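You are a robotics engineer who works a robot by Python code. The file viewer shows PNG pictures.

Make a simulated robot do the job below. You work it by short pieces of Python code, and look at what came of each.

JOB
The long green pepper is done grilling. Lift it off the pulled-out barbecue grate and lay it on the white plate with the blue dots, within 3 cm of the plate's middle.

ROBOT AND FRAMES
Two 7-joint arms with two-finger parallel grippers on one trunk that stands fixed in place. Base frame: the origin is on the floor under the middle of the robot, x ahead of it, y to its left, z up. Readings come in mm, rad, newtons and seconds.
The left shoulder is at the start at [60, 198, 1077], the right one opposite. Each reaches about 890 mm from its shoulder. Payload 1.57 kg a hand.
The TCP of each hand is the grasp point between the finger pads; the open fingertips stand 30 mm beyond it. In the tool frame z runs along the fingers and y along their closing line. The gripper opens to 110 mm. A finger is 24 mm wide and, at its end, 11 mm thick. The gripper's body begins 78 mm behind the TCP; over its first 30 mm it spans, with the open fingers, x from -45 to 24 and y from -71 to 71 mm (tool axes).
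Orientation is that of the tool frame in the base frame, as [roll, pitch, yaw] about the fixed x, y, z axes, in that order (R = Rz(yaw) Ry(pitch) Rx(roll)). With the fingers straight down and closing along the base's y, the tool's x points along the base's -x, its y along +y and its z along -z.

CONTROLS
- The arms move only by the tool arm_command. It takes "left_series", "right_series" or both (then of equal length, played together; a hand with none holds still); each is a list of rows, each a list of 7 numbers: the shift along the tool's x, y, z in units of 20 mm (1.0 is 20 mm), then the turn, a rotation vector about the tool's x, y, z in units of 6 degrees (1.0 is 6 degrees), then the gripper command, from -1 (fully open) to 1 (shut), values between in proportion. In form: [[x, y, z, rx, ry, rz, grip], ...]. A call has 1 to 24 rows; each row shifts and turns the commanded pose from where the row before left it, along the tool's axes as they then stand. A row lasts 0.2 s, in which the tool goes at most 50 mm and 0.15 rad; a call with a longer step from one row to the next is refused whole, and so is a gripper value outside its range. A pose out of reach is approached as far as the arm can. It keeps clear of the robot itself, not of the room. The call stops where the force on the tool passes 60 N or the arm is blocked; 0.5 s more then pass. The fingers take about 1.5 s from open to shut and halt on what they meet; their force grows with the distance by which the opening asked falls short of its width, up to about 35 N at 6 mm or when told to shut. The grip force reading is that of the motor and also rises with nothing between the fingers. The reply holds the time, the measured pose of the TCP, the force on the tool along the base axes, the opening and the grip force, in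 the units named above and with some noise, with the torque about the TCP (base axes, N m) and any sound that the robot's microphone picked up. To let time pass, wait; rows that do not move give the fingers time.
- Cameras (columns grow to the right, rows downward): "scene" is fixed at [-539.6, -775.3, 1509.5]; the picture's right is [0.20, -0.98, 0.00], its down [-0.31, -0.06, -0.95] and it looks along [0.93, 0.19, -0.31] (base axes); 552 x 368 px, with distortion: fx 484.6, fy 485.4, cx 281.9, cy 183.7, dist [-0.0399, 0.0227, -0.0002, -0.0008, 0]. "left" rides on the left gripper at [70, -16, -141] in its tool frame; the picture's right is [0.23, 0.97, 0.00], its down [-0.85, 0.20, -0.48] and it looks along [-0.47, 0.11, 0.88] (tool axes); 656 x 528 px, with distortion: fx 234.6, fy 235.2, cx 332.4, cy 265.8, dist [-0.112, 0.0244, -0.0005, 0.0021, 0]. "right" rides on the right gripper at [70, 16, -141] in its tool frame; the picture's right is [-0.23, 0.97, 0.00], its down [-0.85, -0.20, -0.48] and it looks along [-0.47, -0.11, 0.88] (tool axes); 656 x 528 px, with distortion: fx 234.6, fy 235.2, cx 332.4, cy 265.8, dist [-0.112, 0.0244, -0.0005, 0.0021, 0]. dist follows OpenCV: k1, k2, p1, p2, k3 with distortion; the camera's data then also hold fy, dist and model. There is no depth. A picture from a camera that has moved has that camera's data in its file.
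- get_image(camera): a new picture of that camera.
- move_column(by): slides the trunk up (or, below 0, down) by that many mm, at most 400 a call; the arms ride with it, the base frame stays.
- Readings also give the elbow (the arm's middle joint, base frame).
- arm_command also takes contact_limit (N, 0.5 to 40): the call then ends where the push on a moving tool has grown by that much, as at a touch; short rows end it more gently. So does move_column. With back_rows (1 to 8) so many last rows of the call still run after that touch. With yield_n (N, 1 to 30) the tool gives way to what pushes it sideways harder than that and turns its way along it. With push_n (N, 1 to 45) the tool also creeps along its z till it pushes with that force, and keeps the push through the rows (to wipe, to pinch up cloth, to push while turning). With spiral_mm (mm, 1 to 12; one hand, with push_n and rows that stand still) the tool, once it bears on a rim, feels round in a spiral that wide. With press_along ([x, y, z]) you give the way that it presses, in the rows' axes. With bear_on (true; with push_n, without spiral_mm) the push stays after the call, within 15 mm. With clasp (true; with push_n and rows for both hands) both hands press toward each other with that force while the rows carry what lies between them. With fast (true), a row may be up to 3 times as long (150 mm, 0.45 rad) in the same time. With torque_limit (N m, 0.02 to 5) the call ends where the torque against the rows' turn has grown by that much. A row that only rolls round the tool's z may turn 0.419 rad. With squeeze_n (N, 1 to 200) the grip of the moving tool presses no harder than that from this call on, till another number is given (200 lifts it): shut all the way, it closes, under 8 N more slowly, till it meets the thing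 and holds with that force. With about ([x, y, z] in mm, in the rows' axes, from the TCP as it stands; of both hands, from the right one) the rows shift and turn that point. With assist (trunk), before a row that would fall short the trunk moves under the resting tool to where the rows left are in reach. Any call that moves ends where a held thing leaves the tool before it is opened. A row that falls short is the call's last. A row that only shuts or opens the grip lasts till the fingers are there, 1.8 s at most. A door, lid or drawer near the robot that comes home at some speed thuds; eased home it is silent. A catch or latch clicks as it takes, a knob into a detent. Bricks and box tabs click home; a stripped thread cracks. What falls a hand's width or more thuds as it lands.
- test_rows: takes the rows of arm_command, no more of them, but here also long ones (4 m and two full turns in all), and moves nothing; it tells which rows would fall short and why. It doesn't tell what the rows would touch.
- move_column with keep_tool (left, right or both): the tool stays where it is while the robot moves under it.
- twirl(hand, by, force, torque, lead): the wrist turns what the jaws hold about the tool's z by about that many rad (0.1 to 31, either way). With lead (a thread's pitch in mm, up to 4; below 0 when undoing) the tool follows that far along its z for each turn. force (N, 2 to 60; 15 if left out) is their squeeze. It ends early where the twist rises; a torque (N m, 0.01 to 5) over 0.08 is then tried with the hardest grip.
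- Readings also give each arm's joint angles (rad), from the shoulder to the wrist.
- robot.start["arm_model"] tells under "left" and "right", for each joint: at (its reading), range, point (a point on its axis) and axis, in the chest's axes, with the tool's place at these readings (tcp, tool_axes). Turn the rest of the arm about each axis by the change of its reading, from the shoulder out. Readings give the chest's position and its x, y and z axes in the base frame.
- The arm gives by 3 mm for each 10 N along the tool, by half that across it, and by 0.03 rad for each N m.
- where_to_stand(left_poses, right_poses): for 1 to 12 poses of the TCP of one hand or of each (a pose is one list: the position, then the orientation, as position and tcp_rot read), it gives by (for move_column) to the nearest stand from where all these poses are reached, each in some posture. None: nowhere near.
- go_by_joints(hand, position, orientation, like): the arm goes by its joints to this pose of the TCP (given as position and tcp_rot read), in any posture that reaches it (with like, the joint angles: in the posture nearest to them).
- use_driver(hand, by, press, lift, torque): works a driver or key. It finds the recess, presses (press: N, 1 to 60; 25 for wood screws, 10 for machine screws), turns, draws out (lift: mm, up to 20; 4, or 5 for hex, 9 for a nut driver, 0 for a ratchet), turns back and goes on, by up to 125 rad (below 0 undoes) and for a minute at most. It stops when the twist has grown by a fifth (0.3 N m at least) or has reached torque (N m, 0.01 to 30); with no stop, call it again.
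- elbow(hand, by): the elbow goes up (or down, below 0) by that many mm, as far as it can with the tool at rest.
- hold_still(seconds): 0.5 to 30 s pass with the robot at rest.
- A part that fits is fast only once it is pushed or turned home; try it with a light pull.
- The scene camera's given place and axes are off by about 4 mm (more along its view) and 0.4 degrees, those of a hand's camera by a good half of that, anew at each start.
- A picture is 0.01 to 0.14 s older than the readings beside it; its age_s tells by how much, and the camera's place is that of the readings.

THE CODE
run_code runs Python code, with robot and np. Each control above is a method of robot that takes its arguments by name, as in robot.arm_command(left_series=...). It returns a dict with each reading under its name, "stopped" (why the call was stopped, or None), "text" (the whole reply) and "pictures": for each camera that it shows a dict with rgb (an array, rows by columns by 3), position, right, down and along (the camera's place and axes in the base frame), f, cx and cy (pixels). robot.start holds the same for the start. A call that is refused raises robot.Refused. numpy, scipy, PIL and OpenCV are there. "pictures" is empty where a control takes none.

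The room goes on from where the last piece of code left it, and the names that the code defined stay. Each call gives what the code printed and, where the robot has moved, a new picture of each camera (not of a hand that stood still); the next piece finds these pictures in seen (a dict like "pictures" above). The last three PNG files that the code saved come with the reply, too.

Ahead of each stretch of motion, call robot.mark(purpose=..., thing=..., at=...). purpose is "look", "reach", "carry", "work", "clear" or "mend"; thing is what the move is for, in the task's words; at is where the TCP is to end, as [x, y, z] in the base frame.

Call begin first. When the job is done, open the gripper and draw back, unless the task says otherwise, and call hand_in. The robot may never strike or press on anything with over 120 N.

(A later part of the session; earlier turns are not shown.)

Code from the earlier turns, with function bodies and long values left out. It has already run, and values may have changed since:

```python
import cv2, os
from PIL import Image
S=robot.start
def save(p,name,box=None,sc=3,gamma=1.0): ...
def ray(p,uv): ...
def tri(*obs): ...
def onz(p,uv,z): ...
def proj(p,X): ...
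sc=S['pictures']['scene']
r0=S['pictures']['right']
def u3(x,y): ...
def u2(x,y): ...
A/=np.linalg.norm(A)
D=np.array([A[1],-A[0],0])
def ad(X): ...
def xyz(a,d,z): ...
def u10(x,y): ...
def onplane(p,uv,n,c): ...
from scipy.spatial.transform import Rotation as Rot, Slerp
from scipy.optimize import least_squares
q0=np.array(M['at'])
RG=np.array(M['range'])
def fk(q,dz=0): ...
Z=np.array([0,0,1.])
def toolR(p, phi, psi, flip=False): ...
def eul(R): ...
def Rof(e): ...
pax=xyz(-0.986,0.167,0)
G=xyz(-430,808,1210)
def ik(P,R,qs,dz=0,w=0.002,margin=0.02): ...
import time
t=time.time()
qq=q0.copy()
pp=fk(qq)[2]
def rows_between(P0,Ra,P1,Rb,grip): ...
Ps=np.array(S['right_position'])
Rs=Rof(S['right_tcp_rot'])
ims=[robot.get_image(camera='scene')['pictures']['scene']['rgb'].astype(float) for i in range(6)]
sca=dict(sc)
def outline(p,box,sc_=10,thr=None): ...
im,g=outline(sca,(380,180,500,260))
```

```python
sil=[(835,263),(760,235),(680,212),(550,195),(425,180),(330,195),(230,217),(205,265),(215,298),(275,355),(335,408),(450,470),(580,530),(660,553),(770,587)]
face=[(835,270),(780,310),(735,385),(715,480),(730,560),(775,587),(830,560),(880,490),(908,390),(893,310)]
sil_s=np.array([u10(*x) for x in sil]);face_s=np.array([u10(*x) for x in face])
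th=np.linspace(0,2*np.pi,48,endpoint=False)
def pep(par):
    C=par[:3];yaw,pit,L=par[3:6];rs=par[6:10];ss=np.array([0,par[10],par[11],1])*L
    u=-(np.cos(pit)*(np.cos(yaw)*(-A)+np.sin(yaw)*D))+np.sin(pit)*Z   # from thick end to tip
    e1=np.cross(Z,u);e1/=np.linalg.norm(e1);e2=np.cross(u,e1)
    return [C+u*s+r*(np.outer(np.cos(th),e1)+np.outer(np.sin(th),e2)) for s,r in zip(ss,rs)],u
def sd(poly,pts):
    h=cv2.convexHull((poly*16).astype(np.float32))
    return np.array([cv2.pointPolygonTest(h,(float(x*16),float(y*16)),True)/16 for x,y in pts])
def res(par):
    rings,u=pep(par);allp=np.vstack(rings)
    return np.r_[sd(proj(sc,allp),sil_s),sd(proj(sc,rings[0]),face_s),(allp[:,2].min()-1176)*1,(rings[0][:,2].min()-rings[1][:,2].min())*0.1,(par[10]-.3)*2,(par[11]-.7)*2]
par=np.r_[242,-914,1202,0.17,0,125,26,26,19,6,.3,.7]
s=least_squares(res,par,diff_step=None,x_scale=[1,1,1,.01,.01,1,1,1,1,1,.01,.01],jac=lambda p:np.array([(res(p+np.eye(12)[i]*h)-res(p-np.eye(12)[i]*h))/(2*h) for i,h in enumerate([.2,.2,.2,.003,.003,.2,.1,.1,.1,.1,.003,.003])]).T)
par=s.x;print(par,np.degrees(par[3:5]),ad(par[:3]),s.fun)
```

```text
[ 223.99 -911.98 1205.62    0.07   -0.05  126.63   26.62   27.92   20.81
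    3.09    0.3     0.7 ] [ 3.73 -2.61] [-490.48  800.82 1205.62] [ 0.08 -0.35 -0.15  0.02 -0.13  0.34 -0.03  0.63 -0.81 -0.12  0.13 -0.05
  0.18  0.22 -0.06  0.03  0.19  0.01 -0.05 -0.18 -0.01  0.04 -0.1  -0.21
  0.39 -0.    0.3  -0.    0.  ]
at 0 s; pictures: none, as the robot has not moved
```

```python
def pdir(yaw): # yaw in deg from +d toward -a
    y=np.radians(yaw);return -A*np.sin(y)+D*np.cos(y)
G=xyz(-432,797,1219)
for dz in (0,60):
  for phi in (50,55,60):
    for psi in (5,10,15,20):
        R=toolR(pdir(86),phi,psi)
        q,e,er=ik(G,R,np.array([.7,.5,-.5,.8,-.7,1.,1.4]),dz=dz)
        print(dz,phi,psi,q,round(e,1),round(er,1),ad(fk(q,dz)[2][3]).round())
print()
for P in [(4,631,993),(60,550,1040),(60,470,1100),(120,470,1100),(120,470,1250),(0,470,1250)]:
  for yaw in (10,25,40):
    R=toolR(pdir(yaw),55,10)
    q,e,er=ik(xyz(*P),R,q0,dz=60)
    pts=fk(q,60)[2]
    print(P,yaw,q,round(e,1),round(er,1),ad(pts[3]).round(),ad(pts[5]).round())
```

```text
0 50 5 [ 0.72  0.76 -1.15  0.26 -0.    1.39  1.09] 11.1 4.1 [-163.  452. 1217.]
0 50 10 [ 0.76  0.75 -1.    0.23 -0.1   1.39  1.16] 6.5 2.2 [-169.  451. 1215.]
0 50 15 [ 0.82  0.71 -0.53  0.22 -0.52  1.39  1.26] 1.4 0.5 [-171.  450. 1216.]
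0 50 20 [ 0.72  0.54 -0.5   0.57 -0.65  1.21  1.43] 0.0 0.0 [-159.  423. 1264.]
0 55 5 [ 0.72  0.8  -1.22  0.23 -0.01  1.39  1.12] 7.5 2.7 [-161.  457. 1208.]
0 55 10 [ 0.76  0.76 -0.78  0.22 -0.4   1.39  1.23] 3.1 1.1 [-164.  456. 1209.]
0 55 15 [ 0.73  0.63 -0.52  0.44 -0.7   1.3   1.38] 0.0 0.0 [-156.  440. 1240.]
0 55 20 [ 0.64  0.53 -0.56  0.66 -0.75  1.17  1.53] 0.0 0.0 [-149.  420. 1270.]
0 60 5 [ 0.73  0.8  -0.95  0.22 -0.35  1.39  1.19] 4.0 1.4 [-158.  461. 1201.]
0 60 10 [ 0.78  0.77 -0.54  0.23 -0.72  1.39  1.29] 0.0 0.0 [-159.  460. 1203.]
0 60 15 [ 0.65  0.6  -0.59  0.57 -0.8   1.23  1.49] 0.0 0.0 [-144.  435. 1251.]
0 60 20 [ 0.58  0.53 -0.62  0.72 -0.85  1.14  1.62] 0.0 0.0 [-141.  421. 1271.]
60 50 5 [ 0.75  0.84 -1.11  0.27 -0.02  1.39  1.15] 1.6 0.6 [-164.  462. 1255.]
60 50 10 [ 0.72  0.65 -0.58  0.55 -0.59  1.26  1.36] 0.0 0.0 [-155.  442. 1297.]
60 50 15 [ 0.68  0.54 -0.52  0.74 -0.7   1.14  1.49] 0.0 0.0 [-154.  424. 1324.]
60 50 20 [ 0.63  0.47 -0.55  0.88 -0.74  1.04  1.61] 0.0 0.0 [-152.  409. 1342.]
60 55 5 [ 0.72  0.73 -0.64  0.45 -0.61  1.32  1.31] 0.0 0.0 [-151.  455. 1276.]
60 55 10 [ 0.66  0.62 -0.6   0.66 -0.72  1.2   1.46] 0.0 0.0 [-146.  438. 1307.]
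60 55 15 [ 0.62  0.55 -0.58  0.81 -0.79  1.11  1.59] 0.0 0.0 [-145.  424. 1326.]
60 55 20 [ 0.58  0.49 -0.6   0.92 -0.84  1.03  1.71] 0.0 0.0 [-143.  412. 1341.]
60 60 5 [ 0.64  0.7  -0.67  0.61 -0.74  1.25  1.42] 0.0 0.0 [-138.  450. 1290.]
60 60 10 [ 0.61  0.62 -0.62  0.75 -0.84  1.17  1.56] 0.0 0.0 [-138.  437. 1310.]
60 60 15 [ 0.57  0.56 -0.64  0.86 -0.88  1.1   1.68] 0.0 0.0 [-136.  426. 1325.]
60 60 20 [ 0.53  0.52 -0.66  0.95 -0.93  1.03  1.8 ] 0.0 0.0 [-134.  416. 1337.]

(4, 631, 993) 10 [ 0.59  0.14  0.26  2.5  -2.33  0.87  2.7 ] 0.0 0.0 [-148.  327. 1407.] [  15.  431. 1130.]
(4, 631, 993) 25 [ 0.44  0.25  0.25  2.38 -1.99  1.08  2.67] 0.0 0.0 [-123.  353. 1395.] [  66.  440. 1130.]
(4, 631, 993) 40 [ 0.27  0.37  0.15  2.22 -1.72  1.24  2.7 ] 0.0 0.0 [ -90.  371. 1383.] [ 113.  463. 1130.]
(60, 550, 1040) 10 [-1.04  0.06 -0.96  2.55 -1.8   0.98  2.53] 7.7 2.5 [-129.  277. 1430.] [  85.  359. 1183.]
(60, 550, 1040) 25 [ 0.14  0.17  0.31  2.45 -1.66  1.25  2.64] 0.0 0.0 [-112.  317. 1416.] [ 122.  359. 1177.]
(60, 550, 1040) 40 [-0.06  0.3   0.14  2.27 -1.45  1.39  2.7 ] 0.0 0.0 [ -72.  333. 1407.] [ 169.  382. 1177.]
(60, 470, 1100) 10 [-0.23 -0.16  0.22  2.55 -1.34  1.24  2.27] 17.5 6.1 [-182.  245. 1429.] [ 105.  288. 1257.]
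(60, 470, 1100) 25 [ 1.09 -0.61  1.43  2.54 -0.97  0.87  2.28] 0.0 0.0 [ -83.   98. 1434.] [ 122.  279. 1237.]
(60, 470, 1100) 40 [ 1.37 -0.64  1.67  2.37 -0.8   1.04  2.33] 0.0 0.0 [ -33.  116. 1432.] [ 169.  302. 1237.]
(120, 470, 1100) 10 [-0.01 -0.02  0.51  2.52 -1.45  1.25  2.44] 0.0 0.0 [-144.  265. 1432.] [ 131.  270. 1237.]
(120, 470, 1100) 25 [-0.73  0.16 -0.2   2.35 -1.28  1.39  2.55] 0.0 0.0 [ -91.  270. 1434.] [ 182.  279. 1237.]
(120, 470, 1100) 40 [ 1.52 -0.84  1.8   2.17 -0.58  1.03  2.19] 0.0 0.0 [  26.   93. 1405.] [ 229.  302. 1237.]
(120, 470, 1250) 10 [ 0.2  -0.31  0.76  2.22 -1.1   1.28  1.88] 0.0 0.0 [-192.  185. 1432.] [ 131.  270. 1387.]
(120, 470, 1250) 25 [ 1.03 -0.65  1.33  2.08 -0.71  1.16  1.79] 0.0 0.0 [ -89.   84. 1430.] [ 182.  279. 1387.]
(120, 470, 1250) 40 [ 1.34 -0.93  1.41  1.91 -0.41  1.24  1.71] 0.0 0.0 [   3.   53. 1399.] [ 229.  302. 1387.]
(0, 470, 1250) 10 [ 0.3  -0.86  0.53  2.45 -0.85  0.97  1.42] 0.0 0.0 [-239.   44. 1376.] [  11.  270. 1387.]
(0, 470, 1250) 25 [ 0.41 -0.69  0.7   2.36 -0.91  1.2   1.73] 0.0 0.0 [-207.   78. 1408.] [  62.  279. 1387.]
(0, 470, 1250) 40 [ 0.64 -0.56  0.92  2.24 -0.9   1.39  1.95] 0.0 0.0 [-162.  107. 1431.] [ 109.  302. 1387.]
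at 0 s; pictures: none, as the robot has not moved
```

```python
from scipy.interpolate import CubicSpline, PchipInterpolator
from scipy.spatial.transform import RotationSpline
def make_path(wps,vmax=42,wmax=0.13,ease=True,n=None):
    Pw=np.array([w[0] for w in wps]);Rw=Rot.from_matrix(np.array([w[1] for w in wps]))
    seg=[max(np.linalg.norm(Pw[i+1]-Pw[i])/vmax,(Rw[i].inv()*Rw[i+1]).magnitude()/wmax,1e-3) for i in range(len(wps)-1)]
    t=np.r_[0,np.cumsum(seg)]
    ps=CubicSpline(t,Pw,bc_type='natural');rs=RotationSpline(t,Rw)
    tt=np.linspace(0,t[-1],600);PP=ps(tt);RR=rs(tt)
    c=np.r_[0,np.cumsum(np.maximum(np.linalg.norm(np.diff(PP,axis=0),axis=1)/vmax,(RR[:-1].inv()*RR[1:]).magnitude()/wmax))]
    if n is None: n=int(np.ceil(c[-1]+(2 if ease else 0)))
    w=np.ones(n)
    if ease and n>=6: w[0]=w[-1]=.35;w[1]=w[-2]=.7
    elif ease and n>=3: w[0]=w[-1]=.6
    s=np.cumsum(w)/w.sum()*c[-1];ts=np.interp(s,c,tt)
    return [(ps(x),rs(x).as_matrix()) for x in ts]
def to_rows(P0,Ra,path,grips):
    rows=[]
    if np.isscalar(grips):grips=[grips]*len(path)
    for (P,R),g in zip(path,grips):
        rows.append([float(x) for x in rows_between(P0,Ra,P,R,g)]);P0,Ra=P,R
    return rows
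OBS={'grate':([-1300,551,1167],[93,995,1180]),'handle':([-612,320,1150],[-568,555,1188]),'counter':([-1500,495,850],[900,1300,947]),
     'pillar':([120,735,900],[210,1300,2000]),'spit':([-1300,935,1350],[200,980,1390]),'roof':([-1500,450,1530],[250,1300,2000])}
def hand_spheres(w,held):
    s=[]
    for sg in(-1,1):
        for z in(18,0,-25,-50,-70): s.append(('finger',(0,sg*(w/2+4),z),13))
    for x in(-33,12):
        for y in(-70,-35,0,35,70):
            for z in(-90,-122): s.append(('body',(x,y,z),14))
    s.append(('cam',(70,16,-141),28));s.append(('cam',(55,16,-160),25))
    for z in(-150,-180,-210): s.append(('wrist',(0,0,z),45))
    s.append(('wrist',(0,0,-243),55))
    if held is not None: s+=held
    return s
def clear(P,R,pts,w=80,held=None):
    sp=[(n,P+R@np.array(c),r) for n,c,r in hand_spheres(w,held)]
    if pts is not None:
        sp+=[('fore',pts[5]+(pts[3]-pts[5])*k,55) for k in np.linspace(0,1,7)]+[('upper',pts[1]+(pts[3]-pts[1])*k,60) for k in np.linspace(0,1,5)]
    out=[]
    for n,c,r in sp:
        x=ad(c)
        for o,(lo,hi) in OBS.items():
            out.append((np.linalg.norm(np.maximum(0,np.maximum(np.array(lo)-x,x-np.array(hi))))-r,n,o))
    out.sort();res_=[];seen_=set()
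    for d_,n,o in out:
        if (n,o) not in seen_: seen_.add((n,o));res_.append((int(d_),n,o))
        if len(res_)==3:break
    return res_
def sim(path,q,dz,w=80,held=None,show=True):
    for P,R in path:
        q,e,er=ik(P,R,q,dz=dz,w=0.01,margin=0.03)
        pts=fk(q,dz)[2]
        if show: print(ad(P).round().astype(int),q,round(e,1),clear(P,R,pts,w,held))
    return q
RG_=toolR(pdir(86),55,10);G=xyz(-432,797,1219)
def heldsph(G,R,C,u):  # C thick end, u toward tip
    return [('pep',R.T@(C+u*s-G),r) for s,r in [(-15,6),(8,28),(38,28),(65,24),(90,21),(120,6)]]
held=heldsph(G,RG_,xyz(-490,801,1206),-pdir(86))
PRE=G-60*pdir(86)+75*Z-12*D
Ps1=Ps+60*Z
wps=[(Ps1,Rs),(xyz(115,462,1225),toolR(pdir(-25),12,0)),(xyz(-40,555,1300),toolR(pdir(20),35,5)),(xyz(-230,700,1315),toolR(pdir(62),50,10)),(PRE,RG_)]
path1=make_path(wps);print(len(path1))
q=sim(path1,q0,60,w=100)
q=sim(make_path([(PRE,RG_),(G,RG_)]),q,60)
qG=q
RP=toolR(pdir(22),55,10);PL=xyz(4,631,993)
wps2=[(G,RG_),(G+xyz(15,-10,50),RG_),(xyz(-250,680,1300),toolR(pdir(60),52,10)),(xyz(-50,520,1275),toolR(pdir(30),45,5)),(xyz(50,455,1180),toolR(pdir(18),38,3)),(xyz(60,490,1080),toolR(pdir(18),42,5)),(xyz(30,570,1035),toolR(pdir(22),52,9)),(PL+22*Z,RP)]
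path2=make_path(wps2);print(len(path2))
q=sim(path2+[(PL,RP)],qG,60,w=55,held=held)
```

```text
23
[ 158  447 1156] [ 0.12  0.02  0.37  1.84 -0.37  1.37  0.37] 0.0 [(59, 'finger', 'grate'), (68, 'body', 'grate'), (75, 'fore', 'roof')]
[ 148  450 1174] [ 0.13 -0.04  0.36  1.84 -0.37  1.37  0.42] 0.0 [(55, 'finger', 'grate'), (59, 'wrist', 'roof'), (59, 'fore', 'roof')]
[ 133  455 1199] [ 0.13 -0.12  0.36  1.85 -0.37  1.38  0.49] 0.0 [(37, 'wrist', 'roof'), (37, 'fore', 'roof'), (52, 'finger', 'grate')]
[ 118  461 1222] [ 0.14 -0.2   0.36  1.85 -0.38  1.38  0.56] 0.0 [(22, 'wrist', 'roof'), (22, 'fore', 'roof'), (54, 'finger', 'grate')]
[ 100  468 1241] [ 0.16 -0.26  0.36  1.85 -0.4   1.38  0.63] 0.0 [(12, 'wrist', 'roof'), (13, 'fore', 'roof'), (60, 'finger', 'grate')]
[  82  477 1256] [ 0.18 -0.32  0.36  1.86 -0.43  1.38  0.7 ] 0.0 [(8, 'wrist', 'roof'), (8, 'fore', 'roof'), (67, 'finger', 'grate')]
[  61  488 1268] [ 0.21 -0.37  0.35  1.87 -0.47  1.37  0.77] 0.0 [(7, 'wrist', 'roof'), (7, 'fore', 'roof'), (72, 'finger', 'grate')]
[  40  501 1278] [ 0.25 -0.41  0.35  1.87 -0.51  1.35  0.84] 0.0 [(5, 'wrist', 'roof'), (5, 'fore', 'roof'), (77, 'finger', 'grate')]
[  17  515 1286] [ 0.29 -0.44  0.34  1.88 -0.55  1.34  0.9 ] 0.0 [(3, 'wrist', 'roof'), (3, 'fore', 'roof'), (80, 'finger', 'grate')]
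[  -6  530 1293] [ 0.33 -0.46  0.34  1.88 -0.61  1.31  0.97] 0.0 [(0, 'wrist', 'roof'), (0, 'fore', 'roof'), (83, 'finger', 'grate')]
[ -31  548 1298] [ 0.38 -0.47  0.33  1.87 -0.66  1.29  1.04] 0.0 [(-7, 'wrist', 'roof'), (-7, 'fore', 'roof'), (86, 'finger', 'grate')]
[ -56  567 1303] [ 0.44 -0.46  0.32  1.86 -0.73  1.27  1.12] 0.0 [(-14, 'wrist', 'roof'), (-14, 'fore', 'roof'), (89, 'body', 'roof')]
[ -81  587 1307] [ 0.49 -0.43  0.32  1.83 -0.79  1.26  1.2 ] 0.0 [(-18, 'wrist', 'roof'), (-18, 'fore', 'roof'), (86, 'body', 'roof')]
[-108  609 1311] [ 0.55 -0.39  0.31  1.79 -0.86  1.25  1.28] 0.0 [(-15, 'wrist', 'roof'), (-15, 'fore', 'roof'), (83, 'body', 'roof')]
[-136  632 1314] [ 0.6  -0.34  0.31  1.74 -0.94  1.25  1.36] 0.0 [(-11, 'wrist', 'roof'), (-11, 'fore', 'roof'), (82, 'body', 'roof')]
[-166  655 1316] [ 0.65 -0.27  0.3   1.67 -1.01  1.26  1.44] 0.0 [(-6, 'wrist', 'roof'), (-6, 'fore', 'roof'), (82, 'body', 'roof')]
[-198  678 1316] [ 0.69 -0.18  0.28  1.58 -1.08  1.29  1.51] 0.0 [(0, 'wrist', 'roof'), (0, 'fore', 'roof'), (83, 'body', 'roof')]
[-231  701 1315] [ 0.72 -0.08  0.26  1.47 -1.15  1.32  1.56] 0.0 [(6, 'wrist', 'roof'), (6, 'fore', 'roof'), (86, 'body', 'roof')]
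[-266  722 1311] [ 0.75  0.03  0.23  1.33 -1.19  1.36  1.59] 0.0 [(14, 'wrist', 'roof'), (14, 'fore', 'roof'), (91, 'body', 'roof')]
[-300  742 1307] [ 0.62  0.15  0.02  1.17 -1.2   1.38  1.59] 0.0 [(23, 'wrist', 'roof'), (23, 'fore', 'roof'), (93, 'finger', 'grate')]
[-335  761 1301] [ 0.53  0.3  -0.23  0.95 -1.11  1.38  1.54] 0.0 [(32, 'wrist', 'roof'), (32, 'fore', 'roof'), (87, 'finger', 'grate')]
[-360  774 1296] [ 0.5   0.46 -0.45  0.73 -0.94  1.38  1.47] 0.0 [(40, 'wrist', 'roof'), (40, 'fore', 'roof'), (83, 'finger', 'grate')]
[-372  781 1294] [ 0.48  0.58 -0.72  0.57 -0.69  1.38  1.38] 0.0 [(43, 'wrist', 'roof'), (43, 'fore', 'roof'), (81, 'finger', 'grate')]
[-381  783 1283] [ 0.5   0.58 -0.72  0.6  -0.68  1.35  1.4 ] 0.0 [(54, 'wrist', 'roof'), (54, 'fore', 'roof'), (72, 'finger', 'grate')]
[-395  787 1265] [ 0.52  0.59 -0.72  0.64 -0.67  1.3   1.41] 0.0 [(54, 'finger', 'grate'), (72, 'wrist', 'roof'), (72, 'fore', 'roof')]
[-409  791 1248] [ 0.56  0.6  -0.71  0.66 -0.66  1.25  1.43] 0.0 [(36, 'finger', 'grate'), (65, 'cam', 'grate'), (79, 'body', 'spit')]
[-423  795 1230] [ 0.6   0.62 -0.71  0.67 -0.65  1.21  1.44] 0.0 [(18, 'finger', 'grate'), (47, 'cam', 'grate'), (64, 'body', 'grate')]
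[-432  797 1219] [ 0.62  0.64 -0.7   0.66 -0.64  1.19  1.44] 0.0 [(8, 'finger', 'grate'), (36, 'cam', 'grate'), (54, 'body', 'grate')]
25
[-429  795 1233] [ 0.62  0.64 -0.7   0.63 -0.63  1.22  1.41] 0.0 [(12, 'pep', 'grate'), (24, 'finger', 'grate'), (50, 'cam', 'grate')]
[-421  790 1260] [ 0.62  0.63 -0.69  0.55 -0.62  1.29  1.36] 0.0 [(39, 'pep', 'grate'), (51, 'finger', 'grate'), (77, 'wrist', 'roof')]
[-398  775 1291] [ 0.48  0.51 -0.72  0.7  -0.71  1.28  1.37] 0.0 [(46, 'wrist', 'roof'), (46, 'fore', 'roof'), (69, 'pep', 'grate')]
[-365  754 1303] [ 0.26  0.31 -0.71  0.99 -0.9   1.24  1.46] 0.0 [(31, 'wrist', 'roof'), (31, 'fore', 'roof'), (81, 'pep', 'grate')]
[-330  733 1306] [ 0.11  0.11 -0.64  1.23 -1.1   1.26  1.55] 0.0 [(26, 'wrist', 'roof'), (26, 'fore', 'roof'), (83, 'pep', 'grate')]
[-295  710 1304] [ 0.03 -0.05 -0.54  1.44 -1.23  1.29  1.6 ] 0.0 [(26, 'wrist', 'roof'), (26, 'fore', 'roof'), (81, 'pep', 'grate')]
[-260  687 1301] [-0.02 -0.18 -0.44  1.6  -1.3   1.33  1.63] 0.0 [(27, 'wrist', 'roof'), (27, 'fore', 'roof'), (77, 'pep', 'grate')]
[-227  663 1299] [-0.05 -0.28 -0.35  1.74 -1.33  1.36  1.64] 0.0 [(27, 'wrist', 'roof'), (27, 'fore', 'roof'), (74, 'pep', 'grate')]
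[-194  638 1297] [-0.04 -0.36 -0.24  1.85 -1.31  1.38  1.63] 0.0 [(26, 'wrist', 'roof'), (26, 'fore', 'roof'), (72, 'pep', 'grate')]
[-161  613 1297] [ 0.03 -0.41 -0.1   1.93 -1.26  1.38  1.6 ] 0.0 [(24, 'wrist', 'roof'), (24, 'fore', 'roof'), (71, 'pep', 'grate')]
[-129  586 1295] [ 0.09 -0.46  0.03  2.   -1.18  1.38  1.57] 0.0 [(24, 'wrist', 'roof'), (24, 'fore', 'roof'), (68, 'pep', 'grate')]
[ -98  560 1290] [ 0.14 -0.49  0.16  2.05 -1.1   1.38  1.54] 0.0 [(35, 'wrist', 'roof'), (35, 'fore', 'roof'), (63, 'pep', 'grate')]
[ -67  534 1282] [ 0.17 -0.52  0.26  2.09 -1.01  1.38  1.52] 0.0 [(53, 'pep', 'grate'), (53, 'wrist', 'roof'), (53, 'fore', 'roof')]
[ -36  509 1268] [ 0.18 -0.52  0.35  2.13 -0.94  1.38  1.52] 0.0 [(38, 'pep', 'grate'), (66, 'finger', 'grate'), (75, 'wrist', 'roof')]
[  -7  486 1250] [ 0.15 -0.51  0.41  2.18 -0.88  1.38  1.55] 0.0 [(23, 'pep', 'grate'), (58, 'finger', 'grate'), (97, 'wrist', 'roof')]
[  21  468 1226] [ 0.12 -0.47  0.45  2.23 -0.84  1.36  1.6 ] 0.0 [(18, 'pep', 'grate'), (56, 'finger', 'grate'), (120, 'wrist', 'roof')]
[  44  456 1193] [ 0.1  -0.43  0.48  2.29 -0.83  1.3   1.67] 0.0 [(24, 'pep', 'grate'), (60, 'finger', 'grate'), (136, 'body', 'grate')]
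[  58  456 1155] [ 0.12 -0.36  0.49  2.37 -0.88  1.21  1.77] 0.0 [(37, 'pep', 'grate'), (65, 'finger', 'grate'), (115, 'body', 'grate')]
[  63  468 1115] [ 0.15 -0.29  0.5   2.44 -1.    1.11  1.91] 0.0 [(59, 'pep', 'grate'), (76, 'finger', 'grate'), (92, 'body', 'grate')]
[  60  490 1081] [ 0.21 -0.19  0.48  2.5  -1.2   1.05  2.1 ] 0.0 [(70, 'body', 'grate'), (81, 'finger', 'grate'), (81, 'pep', 'counter')]
[  50  521 1056] [ 0.26 -0.07  0.44  2.52 -1.44  1.05  2.32] 0.0 [(45, 'body', 'grate'), (60, 'pep', 'counter'), (78, 'finger', 'grate')]
[  36  556 1040] [ 0.32  0.02  0.38  2.51 -1.66  1.07  2.49] 0.0 [(28, 'body', 'grate'), (48, 'pep', 'counter'), (63, 'finger', 'counter')]
[  20  593 1027] [ 0.38  0.09  0.32  2.47 -1.84  1.05  2.56] 0.0 [(18, 'body', 'grate'), (37, 'pep', 'counter'), (46, 'wrist', 'grate')]
[   9  618 1019] [ 0.43  0.13  0.27  2.43 -1.94  1.03  2.59] 0.0 [(25, 'body', 'grate'), (30, 'pep', 'counter'), (35, 'wrist', 'grate')]
[   4  631 1015] [ 0.45  0.16  0.25  2.41 -1.99  1.01  2.6 ] 0.0 [(27, 'pep', 'counter'), (30, 'body', 'grate'), (33, 'wrist', 'grate')]
[  4 631 993] [ 0.46  0.23  0.24  2.41 -2.05  1.04  2.68] 0.0 [(5, 'pep', 'counter'), (17, 'finger', 'counter'), (44, 'cam', 'counter')]
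at 0 s; pictures: none, as the robot has not moved
```

```python
def u6(x,y): return (160+(x+.5)/6-.5,130+(y+.5)/6-.5)
rim_s=[u6(*x) for x in [(137,825),(200,735),(330,685),(450,675),(600,690),(680,735),(705,790),(660,870),(540,925),(380,940),(250,922),(165,875)]]
rim_r=[u2(*x) for x in [(172,465),(190,410),(240,376),(290,371),(360,392),(430,440),(472,500),(330,655),(270,632),(215,575),(183,520)]]
ring_s=[u6(*x) for x in [(258,845),(300,790),(430,759),(550,785),(589,830),(540,888),(400,914),(290,888)]]
ring_r=[u2(*x) for x in [(254,495),(272,452),(315,437),(375,455),(420,500),(431,545),(365,602),(305,585),(265,540)]]
def circ(ps,pr,z0):
    def f(x):
        return [np.linalg.norm(onz(sc,u,x[2])[:2]-x[:2])-x[3] for u in ps]+[np.linalg.norm(onz(r0,u,x[2])[:2]-x[:2])-x[3] for u in pr]
    s=least_squares(f,[452,-441,z0,100]);return s.x,ad(s.x[:3]),np.abs(s.fun).max()
print(circ(rim_s,rim_r,965));print(circ(ring_s,ring_r,950))
for X in [(100,460),(0,500),(-100,600),(-230,740)]:
    for z in range(1500,1620,2):
        if proj(sc,xyz(*X,z))[0,1]<0: print(X,'visible to',z);break
OBS['roof']=([-1500,480,1552],[250,1300,2000])
PRE=G-55*pdir(86)+66*Z-11*D
wps=[(Ps1,Rs),(xyz(125,465,1215),toolR(pdir(-28),20,0)),(xyz(-30,580,1275),toolR(pdir(15),45,7)),(xyz(-220,710,1290),toolR(pdir(55),55,12)),(PRE,RG_)]
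path1=make_path(wps);print(len(path1))
q=sim(path1,q0,60,w=100)
```

```text
(array([ 455.58, -440.66,  966.58,  113.81]), array([  7.4 , 633.78, 966.58]), np.float64(4.842072229541756))
(array([ 451.95, -440.29,  951.27,   66.24]), array([  5.1 , 630.94, 951.27]), np.float64(3.8612329173942896))
(100, 460) visible to 1556
(0, 500) visible to 1554
(-100, 600) visible to 1552
(-230, 740) visible to 1550
23
[ 160  447 1154] [ 0.12  0.02  0.37  1.85 -0.37  1.35  0.37] 0.0 [(60, 'finger', 'grate'), (68, 'body', 'grate'), (104, 'wrist', 'roof')]
[ 154  450 1168] [ 0.12 -0.05  0.37  1.88 -0.38  1.32  0.41] 0.0 [(56, 'finger', 'grate'), (79, 'body', 'grate'), (95, 'wrist', 'roof')]
[ 144  454 1188] [ 0.12 -0.15  0.37  1.92 -0.39  1.27  0.47] 0.0 [(49, 'finger', 'grate'), (87, 'wrist', 'roof'), (87, 'fore', 'roof')]
[ 132  461 1206] [ 0.13 -0.23  0.37  1.96 -0.41  1.23  0.53] 0.0 [(45, 'finger', 'grate'), (84, 'wrist', 'roof'), (84, 'fore', 'roof')]
[ 119  469 1222] [ 0.15 -0.31  0.37  1.99 -0.44  1.19  0.6 ] 0.0 [(44, 'finger', 'grate'), (85, 'wrist', 'roof'), (85, 'fore', 'roof')]
[ 102  480 1235] [ 0.17 -0.38  0.37  2.02 -0.48  1.15  0.67] 0.0 [(45, 'finger', 'grate'), (87, 'wrist', 'roof'), (87, 'fore', 'roof')]
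[  83  494 1246] [ 0.21 -0.44  0.37  2.04 -0.53  1.12  0.75] 0.0 [(46, 'finger', 'grate'), (88, 'wrist', 'roof'), (88, 'fore', 'roof')]
[  63  509 1254] [ 0.25 -0.48  0.37  2.06 -0.57  1.09  0.82] 0.0 [(48, 'finger', 'grate'), (88, 'wrist', 'roof'), (88, 'fore', 'roof')]
[  40  526 1261] [ 0.3  -0.51  0.36  2.07 -0.63  1.06  0.9 ] 0.0 [(51, 'finger', 'grate'), (86, 'wrist', 'roof'), (86, 'fore', 'roof')]
[  16  545 1267] [ 0.37 -0.53  0.36  2.07 -0.68  1.03  0.99] 0.0 [(55, 'finger', 'grate'), (82, 'wrist', 'roof'), (82, 'fore', 'roof')]
[ -10  565 1272] [ 0.43 -0.53  0.36  2.07 -0.75  1.01  1.07] 0.0 [(59, 'finger', 'grate'), (77, 'wrist', 'roof'), (77, 'fore', 'roof')]
[ -37  586 1276] [ 0.5  -0.52  0.36  2.05 -0.82  0.98  1.17] 0.0 [(63, 'finger', 'grate'), (71, 'wrist', 'roof'), (71, 'fore', 'roof')]
[ -66  607 1280] [ 0.58 -0.49  0.36  2.03 -0.89  0.97  1.26] 0.0 [(66, 'wrist', 'roof'), (66, 'fore', 'roof'), (67, 'finger', 'grate')]
[ -96  630 1283] [ 0.65 -0.45  0.36  1.99 -0.97  0.96  1.37] 0.0 [(62, 'wrist', 'roof'), (62, 'fore', 'roof'), (70, 'finger', 'grate')]
[-127  652 1286] [ 0.72 -0.39  0.36  1.93 -1.05  0.98  1.47] 0.0 [(63, 'wrist', 'roof'), (63, 'fore', 'roof'), (72, 'finger', 'grate')]
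[-160  674 1288] [ 0.78 -0.32  0.36  1.86 -1.13  1.01  1.56] 0.0 [(67, 'wrist', 'roof'), (67, 'fore', 'roof'), (74, 'finger', 'grate')]
[-194  695 1290] [ 0.82 -0.22  0.36  1.76 -1.19  1.07  1.63] 0.0 [(67, 'fore', 'roof'), (69, 'wrist', 'roof'), (75, 'finger', 'grate')]
[-229  715 1290] [ 0.85 -0.12  0.35  1.63 -1.24  1.14  1.67] 0.0 [(69, 'fore', 'roof'), (70, 'wrist', 'roof'), (75, 'finger', 'grate')]
[-265  733 1290] [ 0.87 -0.01  0.33  1.48 -1.27  1.22  1.69] 0.0 [(71, 'wrist', 'roof'), (71, 'fore', 'roof'), (75, 'finger', 'grate')]
[-302  750 1288] [ 0.88  0.13  0.3   1.29 -1.29  1.31  1.67] 0.0 [(72, 'wrist', 'roof'), (72, 'fore', 'roof'), (74, 'finger', 'grate')]
[-338  766 1287] [ 0.8   0.28  0.16  1.04 -1.27  1.38  1.62] 0.0 [(73, 'wrist', 'roof'), (73, 'fore', 'roof'), (73, 'finger', 'grate')]
[-364  777 1286] [ 0.62  0.42 -0.23  0.79 -1.08  1.38  1.53] 0.0 [(72, 'finger', 'grate'), (74, 'wrist', 'roof'), (74, 'fore', 'roof')]
[-377  782 1285] [ 0.55  0.55 -0.53  0.61 -0.83  1.38  1.43] 0.0 [(72, 'finger', 'grate'), (74, 'wrist', 'roof'), (74, 'fore', 'roof')]
at 0 s; pictures: none, as the robot has not moved
```

```python
RPRE=toolR(pdir(85),55,15)
PRE=G-52*pdir(86)+62*Z-14*D
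robot.mark(purpose='reach',thing='long green pepper',at=[float(x) for x in PRE])
r=robot.move_column(by=60);print(r['text'])
def cur(r): return np.array(r['right_position']),Rof(r['right_tcp_rot'])
Pc,Rc=cur(r)
wps=[(Pc,Rc),(xyz(125,463,1218),toolR(pdir(-28),20,0)),(xyz(-30,580,1277),toolR(pdir(15),45,7)),(xyz(-220,708,1290),toolR(pdir(55),55,14)),(PRE,RPRE)]
path1=make_path(wps);print(len(path1))
rows1=to_rows(Pc,Rc,path1,list(np.interp(np.arange(len(path1)),[0,8,20],[-1,-1,-0.5])))
print(robot.test_rows(right_series=rows1)['text'])
# whole job, coarsely
RP=toolR(pdir(25),56,4);PL=xyz(5,631,995)
wps2=[(G,RG_),(G+xyz(22,-14,42),toolR(pdir(85),55,12)),(xyz(-250,675,1285),toolR(pdir(55),54,12)),(xyz(-50,510,1270),toolR(pdir(25),47,5)),(xyz(60,448,1175),toolR(pdir(18),42,3)),(xyz(65,485,1075),toolR(pdir(20),46,3)),(xyz(35,565,1030),toolR(pdir(24),55,4)),(PL+18*Z,RP)]
path2=make_path(wps2,vmax=44);print(len(path2))
allp=path1[3::4]+[path1[-1],(G,RG_)]+path2[1::2]+[(PL,RP)];print(len(allp))
print(robot.test_rows(right_series=to_rows(Pc,Rc,allp,0))['text'])
q=sim(path2+[(PL,RP)],qG,60,w=55,held=held)
```

```text
time_s: 1.3
left_position: [547.3, 200.1, 1148.3]
left_tcp_rot: [-3.139, 0.004, 3.141]
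left_ft_force: [-0.1, 0.4, 0.3]
left_wrist_torque: [0.0, -0.01, -0.03]
left_grip_width: 110.2
left_grasp_force: 0.0
left_joint angles: [-0.693, 0.518, -0.761, 1.339, -0.002, 1.408, 0.002]
left_elbow: [211.6, 197.2, 1408.2]
right_position: [431.8, -196.0, 1146.6]
right_tcp_rot: [-3.141, 0.001, 3.14]
right_ft_force: [-0.7, 1.1, 0.1]
right_wrist_torque: [-0.02, 0.03, 0.02]
right_grip_width: 110.0
right_grasp_force: 0.0
right_joint angles: [0.113, 0.058, 0.354, 1.831, -0.368, 1.358, 0.337]
right_elbow: [111.7, -295.8, 1426.2]
trunk travel left (down, up): [-585.0, 5.0]
chest position: [-0.8, 1.1, 1136.8]
chest axes: [[1.0, 0.0, 0.0007], [0.0, 1.0, -0.0016], [-0.0007, 0.0016, 1.0]]
23
every row is in reach
24
20
every row is in reach
[-426  793 1232] [ 0.59  0.61 -0.71  0.69 -0.65  1.19  1.44] 0.0 [(11, 'pep', 'grate'), (23, 'finger', 'grate'), (50, 'cam', 'grate')]
[-412  784 1258] [ 0.51  0.53 -0.73  0.76 -0.7   1.2   1.46] 0.0 [(37, 'pep', 'grate'), (48, 'finger', 'grate'), (76, 'cam', 'grate')]
[-382  765 1283] [ 0.31  0.35 -0.74  0.99 -0.86  1.17  1.53] 0.0 [(61, 'pep', 'grate'), (72, 'finger', 'grate'), (78, 'wrist', 'roof')]
[-347  742 1291] [ 0.13  0.13 -0.68  1.26 -1.1   1.17  1.63] 0.0 [(69, 'pep', 'grate'), (69, 'wrist', 'roof'), (70, 'fore', 'roof')]
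[-311  718 1291] [ 0.05 -0.06 -0.56  1.49 -1.27  1.2   1.69] 0.0 [(69, 'wrist', 'roof'), (69, 'fore', 'roof'), (69, 'pep', 'grate')]
[-276  694 1287] [ 0.01 -0.21 -0.46  1.68 -1.36  1.22  1.7 ] 0.0 [(65, 'pep', 'grate'), (71, 'wrist', 'roof'), (71, 'fore', 'roof')]
[-242  669 1284] [-0.02 -0.33 -0.37  1.83 -1.39  1.25  1.67] 0.0 [(62, 'pep', 'grate'), (72, 'wrist', 'roof'), (72, 'fore', 'roof')]
[-208  642 1284] [-0.05 -0.43 -0.29  1.95 -1.39  1.28  1.63] 0.0 [(61, 'pep', 'grate'), (70, 'wrist', 'roof'), (70, 'fore', 'roof')]
[-174  614 1284] [-0.09 -0.51 -0.21  2.03 -1.35  1.32  1.59] 0.0 [(61, 'pep', 'grate'), (69, 'wrist', 'roof'), (69, 'fore', 'roof')]
[-142  585 1285] [-0.13 -0.56 -0.13  2.1  -1.3   1.37  1.55] 0.0 [(60, 'pep', 'grate'), (76, 'finger', 'grate'), (76, 'wrist', 'roof')]
[-109  557 1283] [-0.08 -0.58 -0.    2.14 -1.2   1.38  1.52] 0.0 [(57, 'pep', 'grate'), (74, 'finger', 'grate'), (90, 'wrist', 'roof')]
[ -75  530 1278] [-0.02 -0.59  0.13  2.18 -1.1   1.38  1.51] 0.0 [(50, 'pep', 'grate'), (72, 'finger', 'grate'), (109, 'wrist', 'roof')]
[ -42  504 1267] [ 0.02 -0.58  0.26  2.21 -1.01  1.38  1.52] 0.0 [(38, 'pep', 'grate'), (67, 'finger', 'grate'), (130, 'wrist', 'roof')]
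[  -9  481 1251] [ 0.04 -0.54  0.36  2.24 -0.94  1.38  1.57] 0.0 [(27, 'pep', 'grate'), (62, 'finger', 'grate'), (152, 'wrist', 'roof')]
[  23  462 1228] [ 0.02 -0.48  0.43  2.27 -0.91  1.38  1.66] 0.0 [(23, 'pep', 'grate'), (62, 'finger', 'grate'), (158, 'body', 'grate')]
[  49  450 1196] [ 0.02 -0.4   0.48  2.32 -0.91  1.35  1.77] 0.0 [(29, 'pep', 'grate'), (66, 'finger', 'grate'), (146, 'body', 'grate')]
[  66  449 1156] [ 0.03 -0.3   0.5   2.38 -0.96  1.29  1.9 ] 0.0 [(39, 'pep', 'grate'), (70, 'finger', 'grate'), (127, 'body', 'grate')]
[  70  461 1115] [ 0.07 -0.2   0.5   2.44 -1.08  1.22  2.06] 0.0 [(60, 'pep', 'grate'), (80, 'finger', 'grate'), (105, 'body', 'grate')]
[  66  483 1078] [ 0.11 -0.08  0.47  2.49 -1.25  1.19  2.24] 0.0 [(81, 'pep', 'counter'), (83, 'body', 'grate'), (84, 'pep', 'grate')]
[  55  515 1051] [ 0.16  0.05  0.41  2.49 -1.46  1.21  2.4 ] 0.0 [(58, 'pep', 'counter'), (60, 'body', 'grate'), (77, 'finger', 'counter')]
[  40  552 1034] [ 0.22  0.15  0.34  2.47 -1.64  1.23  2.51] 0.0 [(45, 'pep', 'counter'), (46, 'body', 'grate'), (61, 'finger', 'counter')]
[  24  591 1023] [ 0.28  0.2   0.27  2.41 -1.77  1.2   2.53] 0.0 [(35, 'pep', 'counter'), (35, 'body', 'grate'), (50, 'finger', 'counter')]
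[  11  618 1016] [ 0.33  0.22  0.23  2.37 -1.84  1.15  2.51] 0.0 [(28, 'pep', 'counter'), (37, 'body', 'grate'), (37, 'wrist', 'grate')]
[   5  631 1013] [ 0.35  0.23  0.21  2.34 -1.87  1.12  2.5 ] 0.0 [(25, 'pep', 'counter'), (33, 'wrist', 'grate'), (39, 'body', 'grate')]
[  5 631 995] [ 0.36  0.28  0.2   2.34 -1.91  1.14  2.56] 0.0 [(7, 'pep', 'counter'), (22, 'finger', 'counter'), (41, 'cam', 'counter')]
at 1 s; pictures: scene, right, left
```

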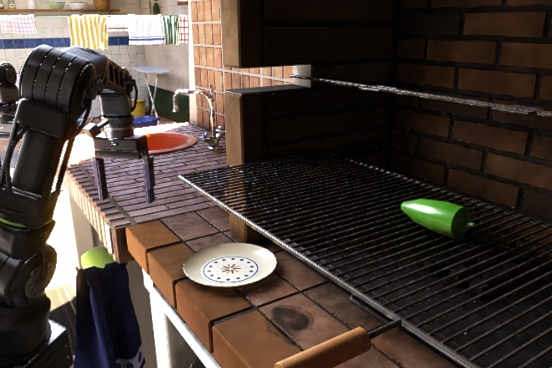

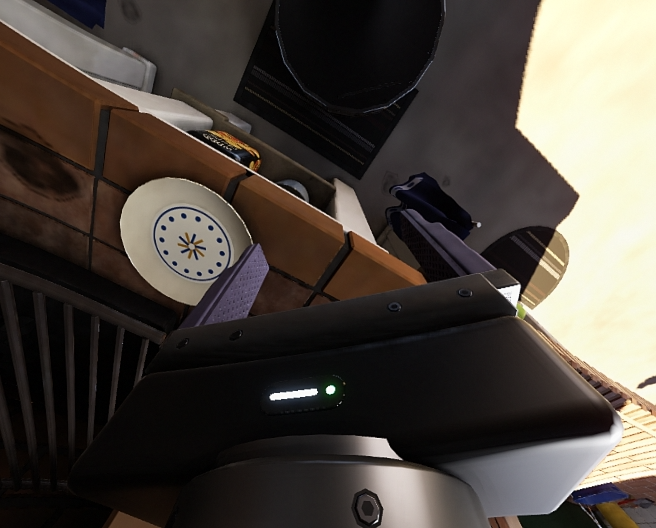

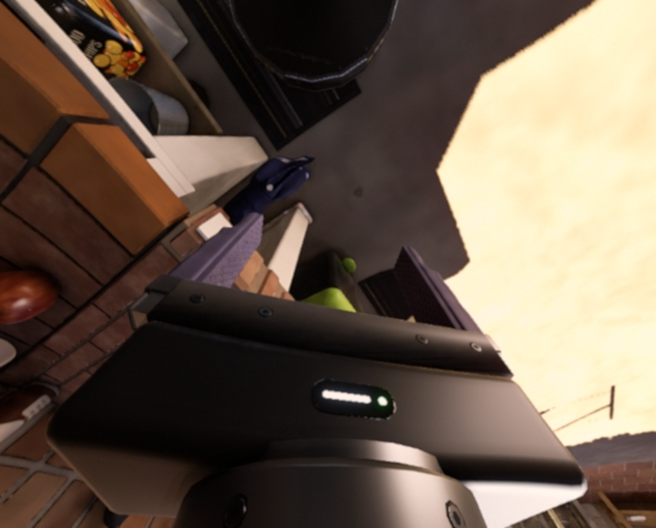

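```python
r1=seen['right']
def draw(p,name,curves,box=None,sc_=2,gamma=0.6):
    im=p['rgb']
    if box is None: box=(0,0,im.shape[1],im.shape[0])
    im=im[box[1]:box[3],box[0]:box[2]]
    im=cv2.resize((255*(im/255.)**gamma).astype(np.uint8),None,fx=sc_,fy=sc_,interpolation=cv2.INTER_CUBIC)
    for X,col in curves:
        for u in proj(p,X):
            if np.abs(u).max()<5000: cv2.circle(im,(int(round((u[0]-box[0]+.5)*sc_-.5)),int(round((u[1]-box[1]+.5)*sc_-.5))),2,col,-1)
    Image.fromarray(im).save(name)
bar=np.array([xyz(a,555,1174) for a in np.arange(90,-120,-10)])
draw(r1,'r1.png',[(bar,(255,0,0)),(np.array([xyz(5,631,951)]),(0,255,0))],box=(0,160,280,500),sc_=4,gamma=0.5)
```

```text
at 1 s; pictures: r1.png
```

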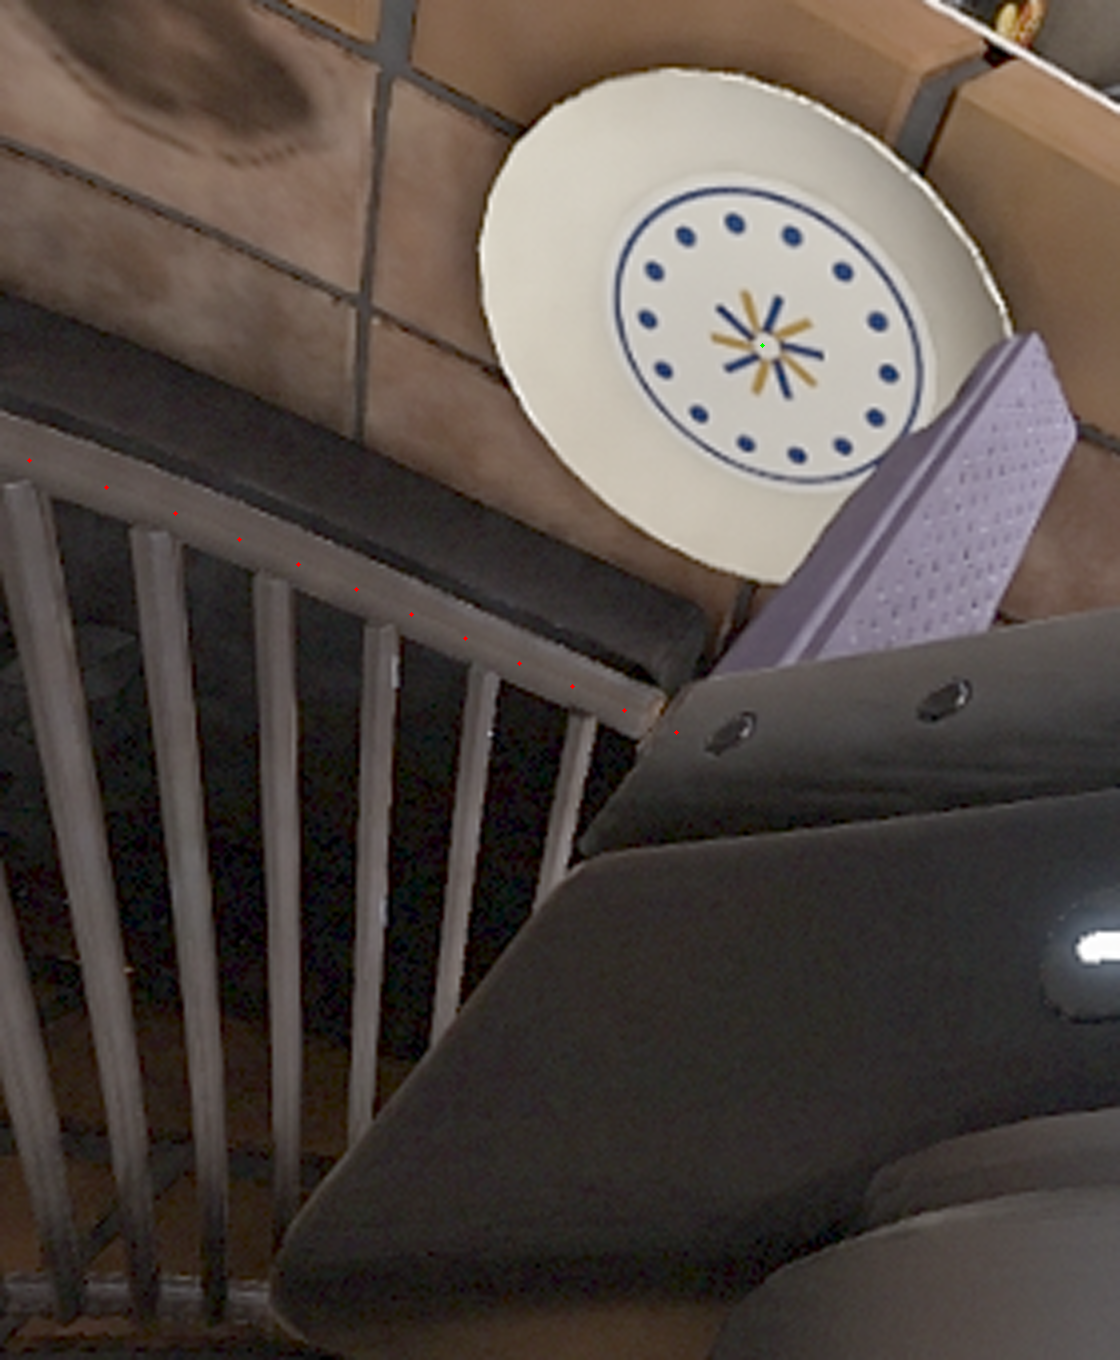

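```python
robot.mark(purpose='reach',thing='long green pepper',at=[float(x) for x in PRE])
r=robot.arm_command(right_series=rows1)
def rep(r):
    print(r['stopped']);print('\n'.join(l for l in r['text'].split('\n') if not l.startswith(('left','chest axes'))))
    print('ad',ad(r['right_position']),'elbow',ad(r['right_elbow']))
rep(r)
Pc,Rc=cur(r);print(Pc-PRE,np.degrees(Rot.from_matrix(Rc@RPRE.T).as_rotvec()))
```

```text
None
time_s: 7.1
right_position: [288.2, -820.2, 1281.4]
right_tcp_rot: [2.706, 0.915, 0.527]
right_ft_force: [-0.7, 0.4, -1.0]
right_wrist_torque: [-0.01, 0.0, 0.01]
right_grip_width: 82.8
right_grasp_force: 0.1
right_joint angles: [0.899, 0.426, 0.22, 0.805, -1.306, 1.401, 1.639]
right_elbow: [164.7, -403.2, 1347.0]
right joints allow a turn about the tool's z of: [1.396, -4.538]
trunk travel left (down, up): [-585.0, 5.0]
chest position: [-1.2, 0.9, 1137.0]
ad [-380.08  781.87 1281.4 ] elbow [-170.64  400.72 1347.  ]
[ 1.81 -1.73  0.4 ] [-0.02  0.13  0.13]
at 7 s; pictures: scene, right
```

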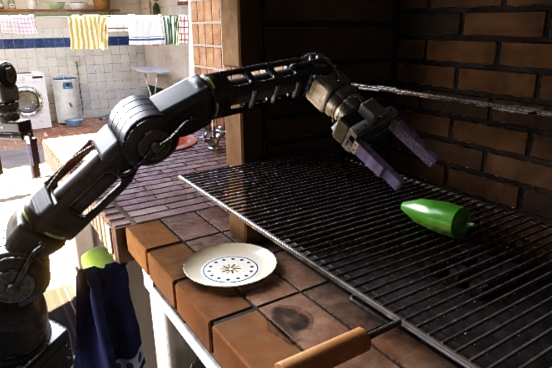

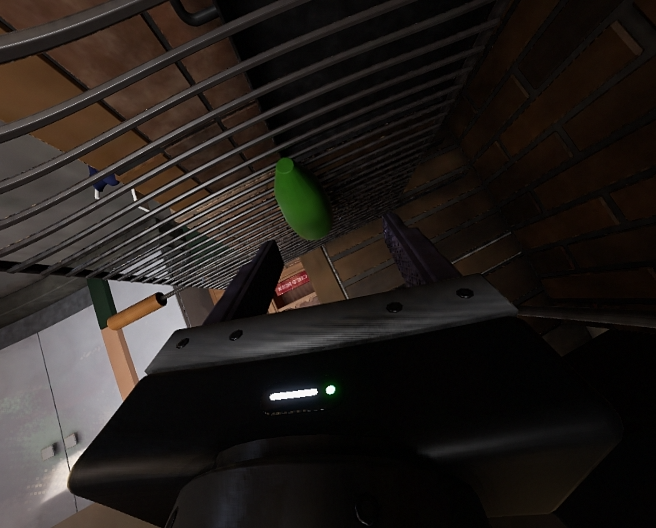

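```python
def avg(cam,n=5):
    ps=[robot.get_image(camera=cam)['pictures'][cam] for i in range(n)]
    p=dict(ps[0]);p['rgb']=np.mean([x['rgb'].astype(float) for x in ps],0).round().astype(np.uint8)
    for k in('position','right','down','along'):p[k]=np.mean([x[k] for x in ps],0)
    return p
r2=avg('right');s2=avg('scene')
rings,u=pep(par)
draw(r2,'r2.png',[(np.vstack(rings),(255,0,0))],box=(240,130,420,270),sc_=8,gamma=0.5)
save(r2,'r3.png',sc=2,gamma=0.45)
def toolpts(P,R,w):
    return np.array([P+R@np.array([x,s*(w/2+t),z]) for s in(-1,1) for x in(-12,12) for t in(0,11) for z in(30,0,-30)])
draw(s2,'s2.png',[(toolpts(Pc,Rc,82.8),(255,0,0))],box=(290,40,490,250),sc_=6,gamma=0.55)
```

```text
at 7 s; pictures: r2.png, r3.png, s2.png
```

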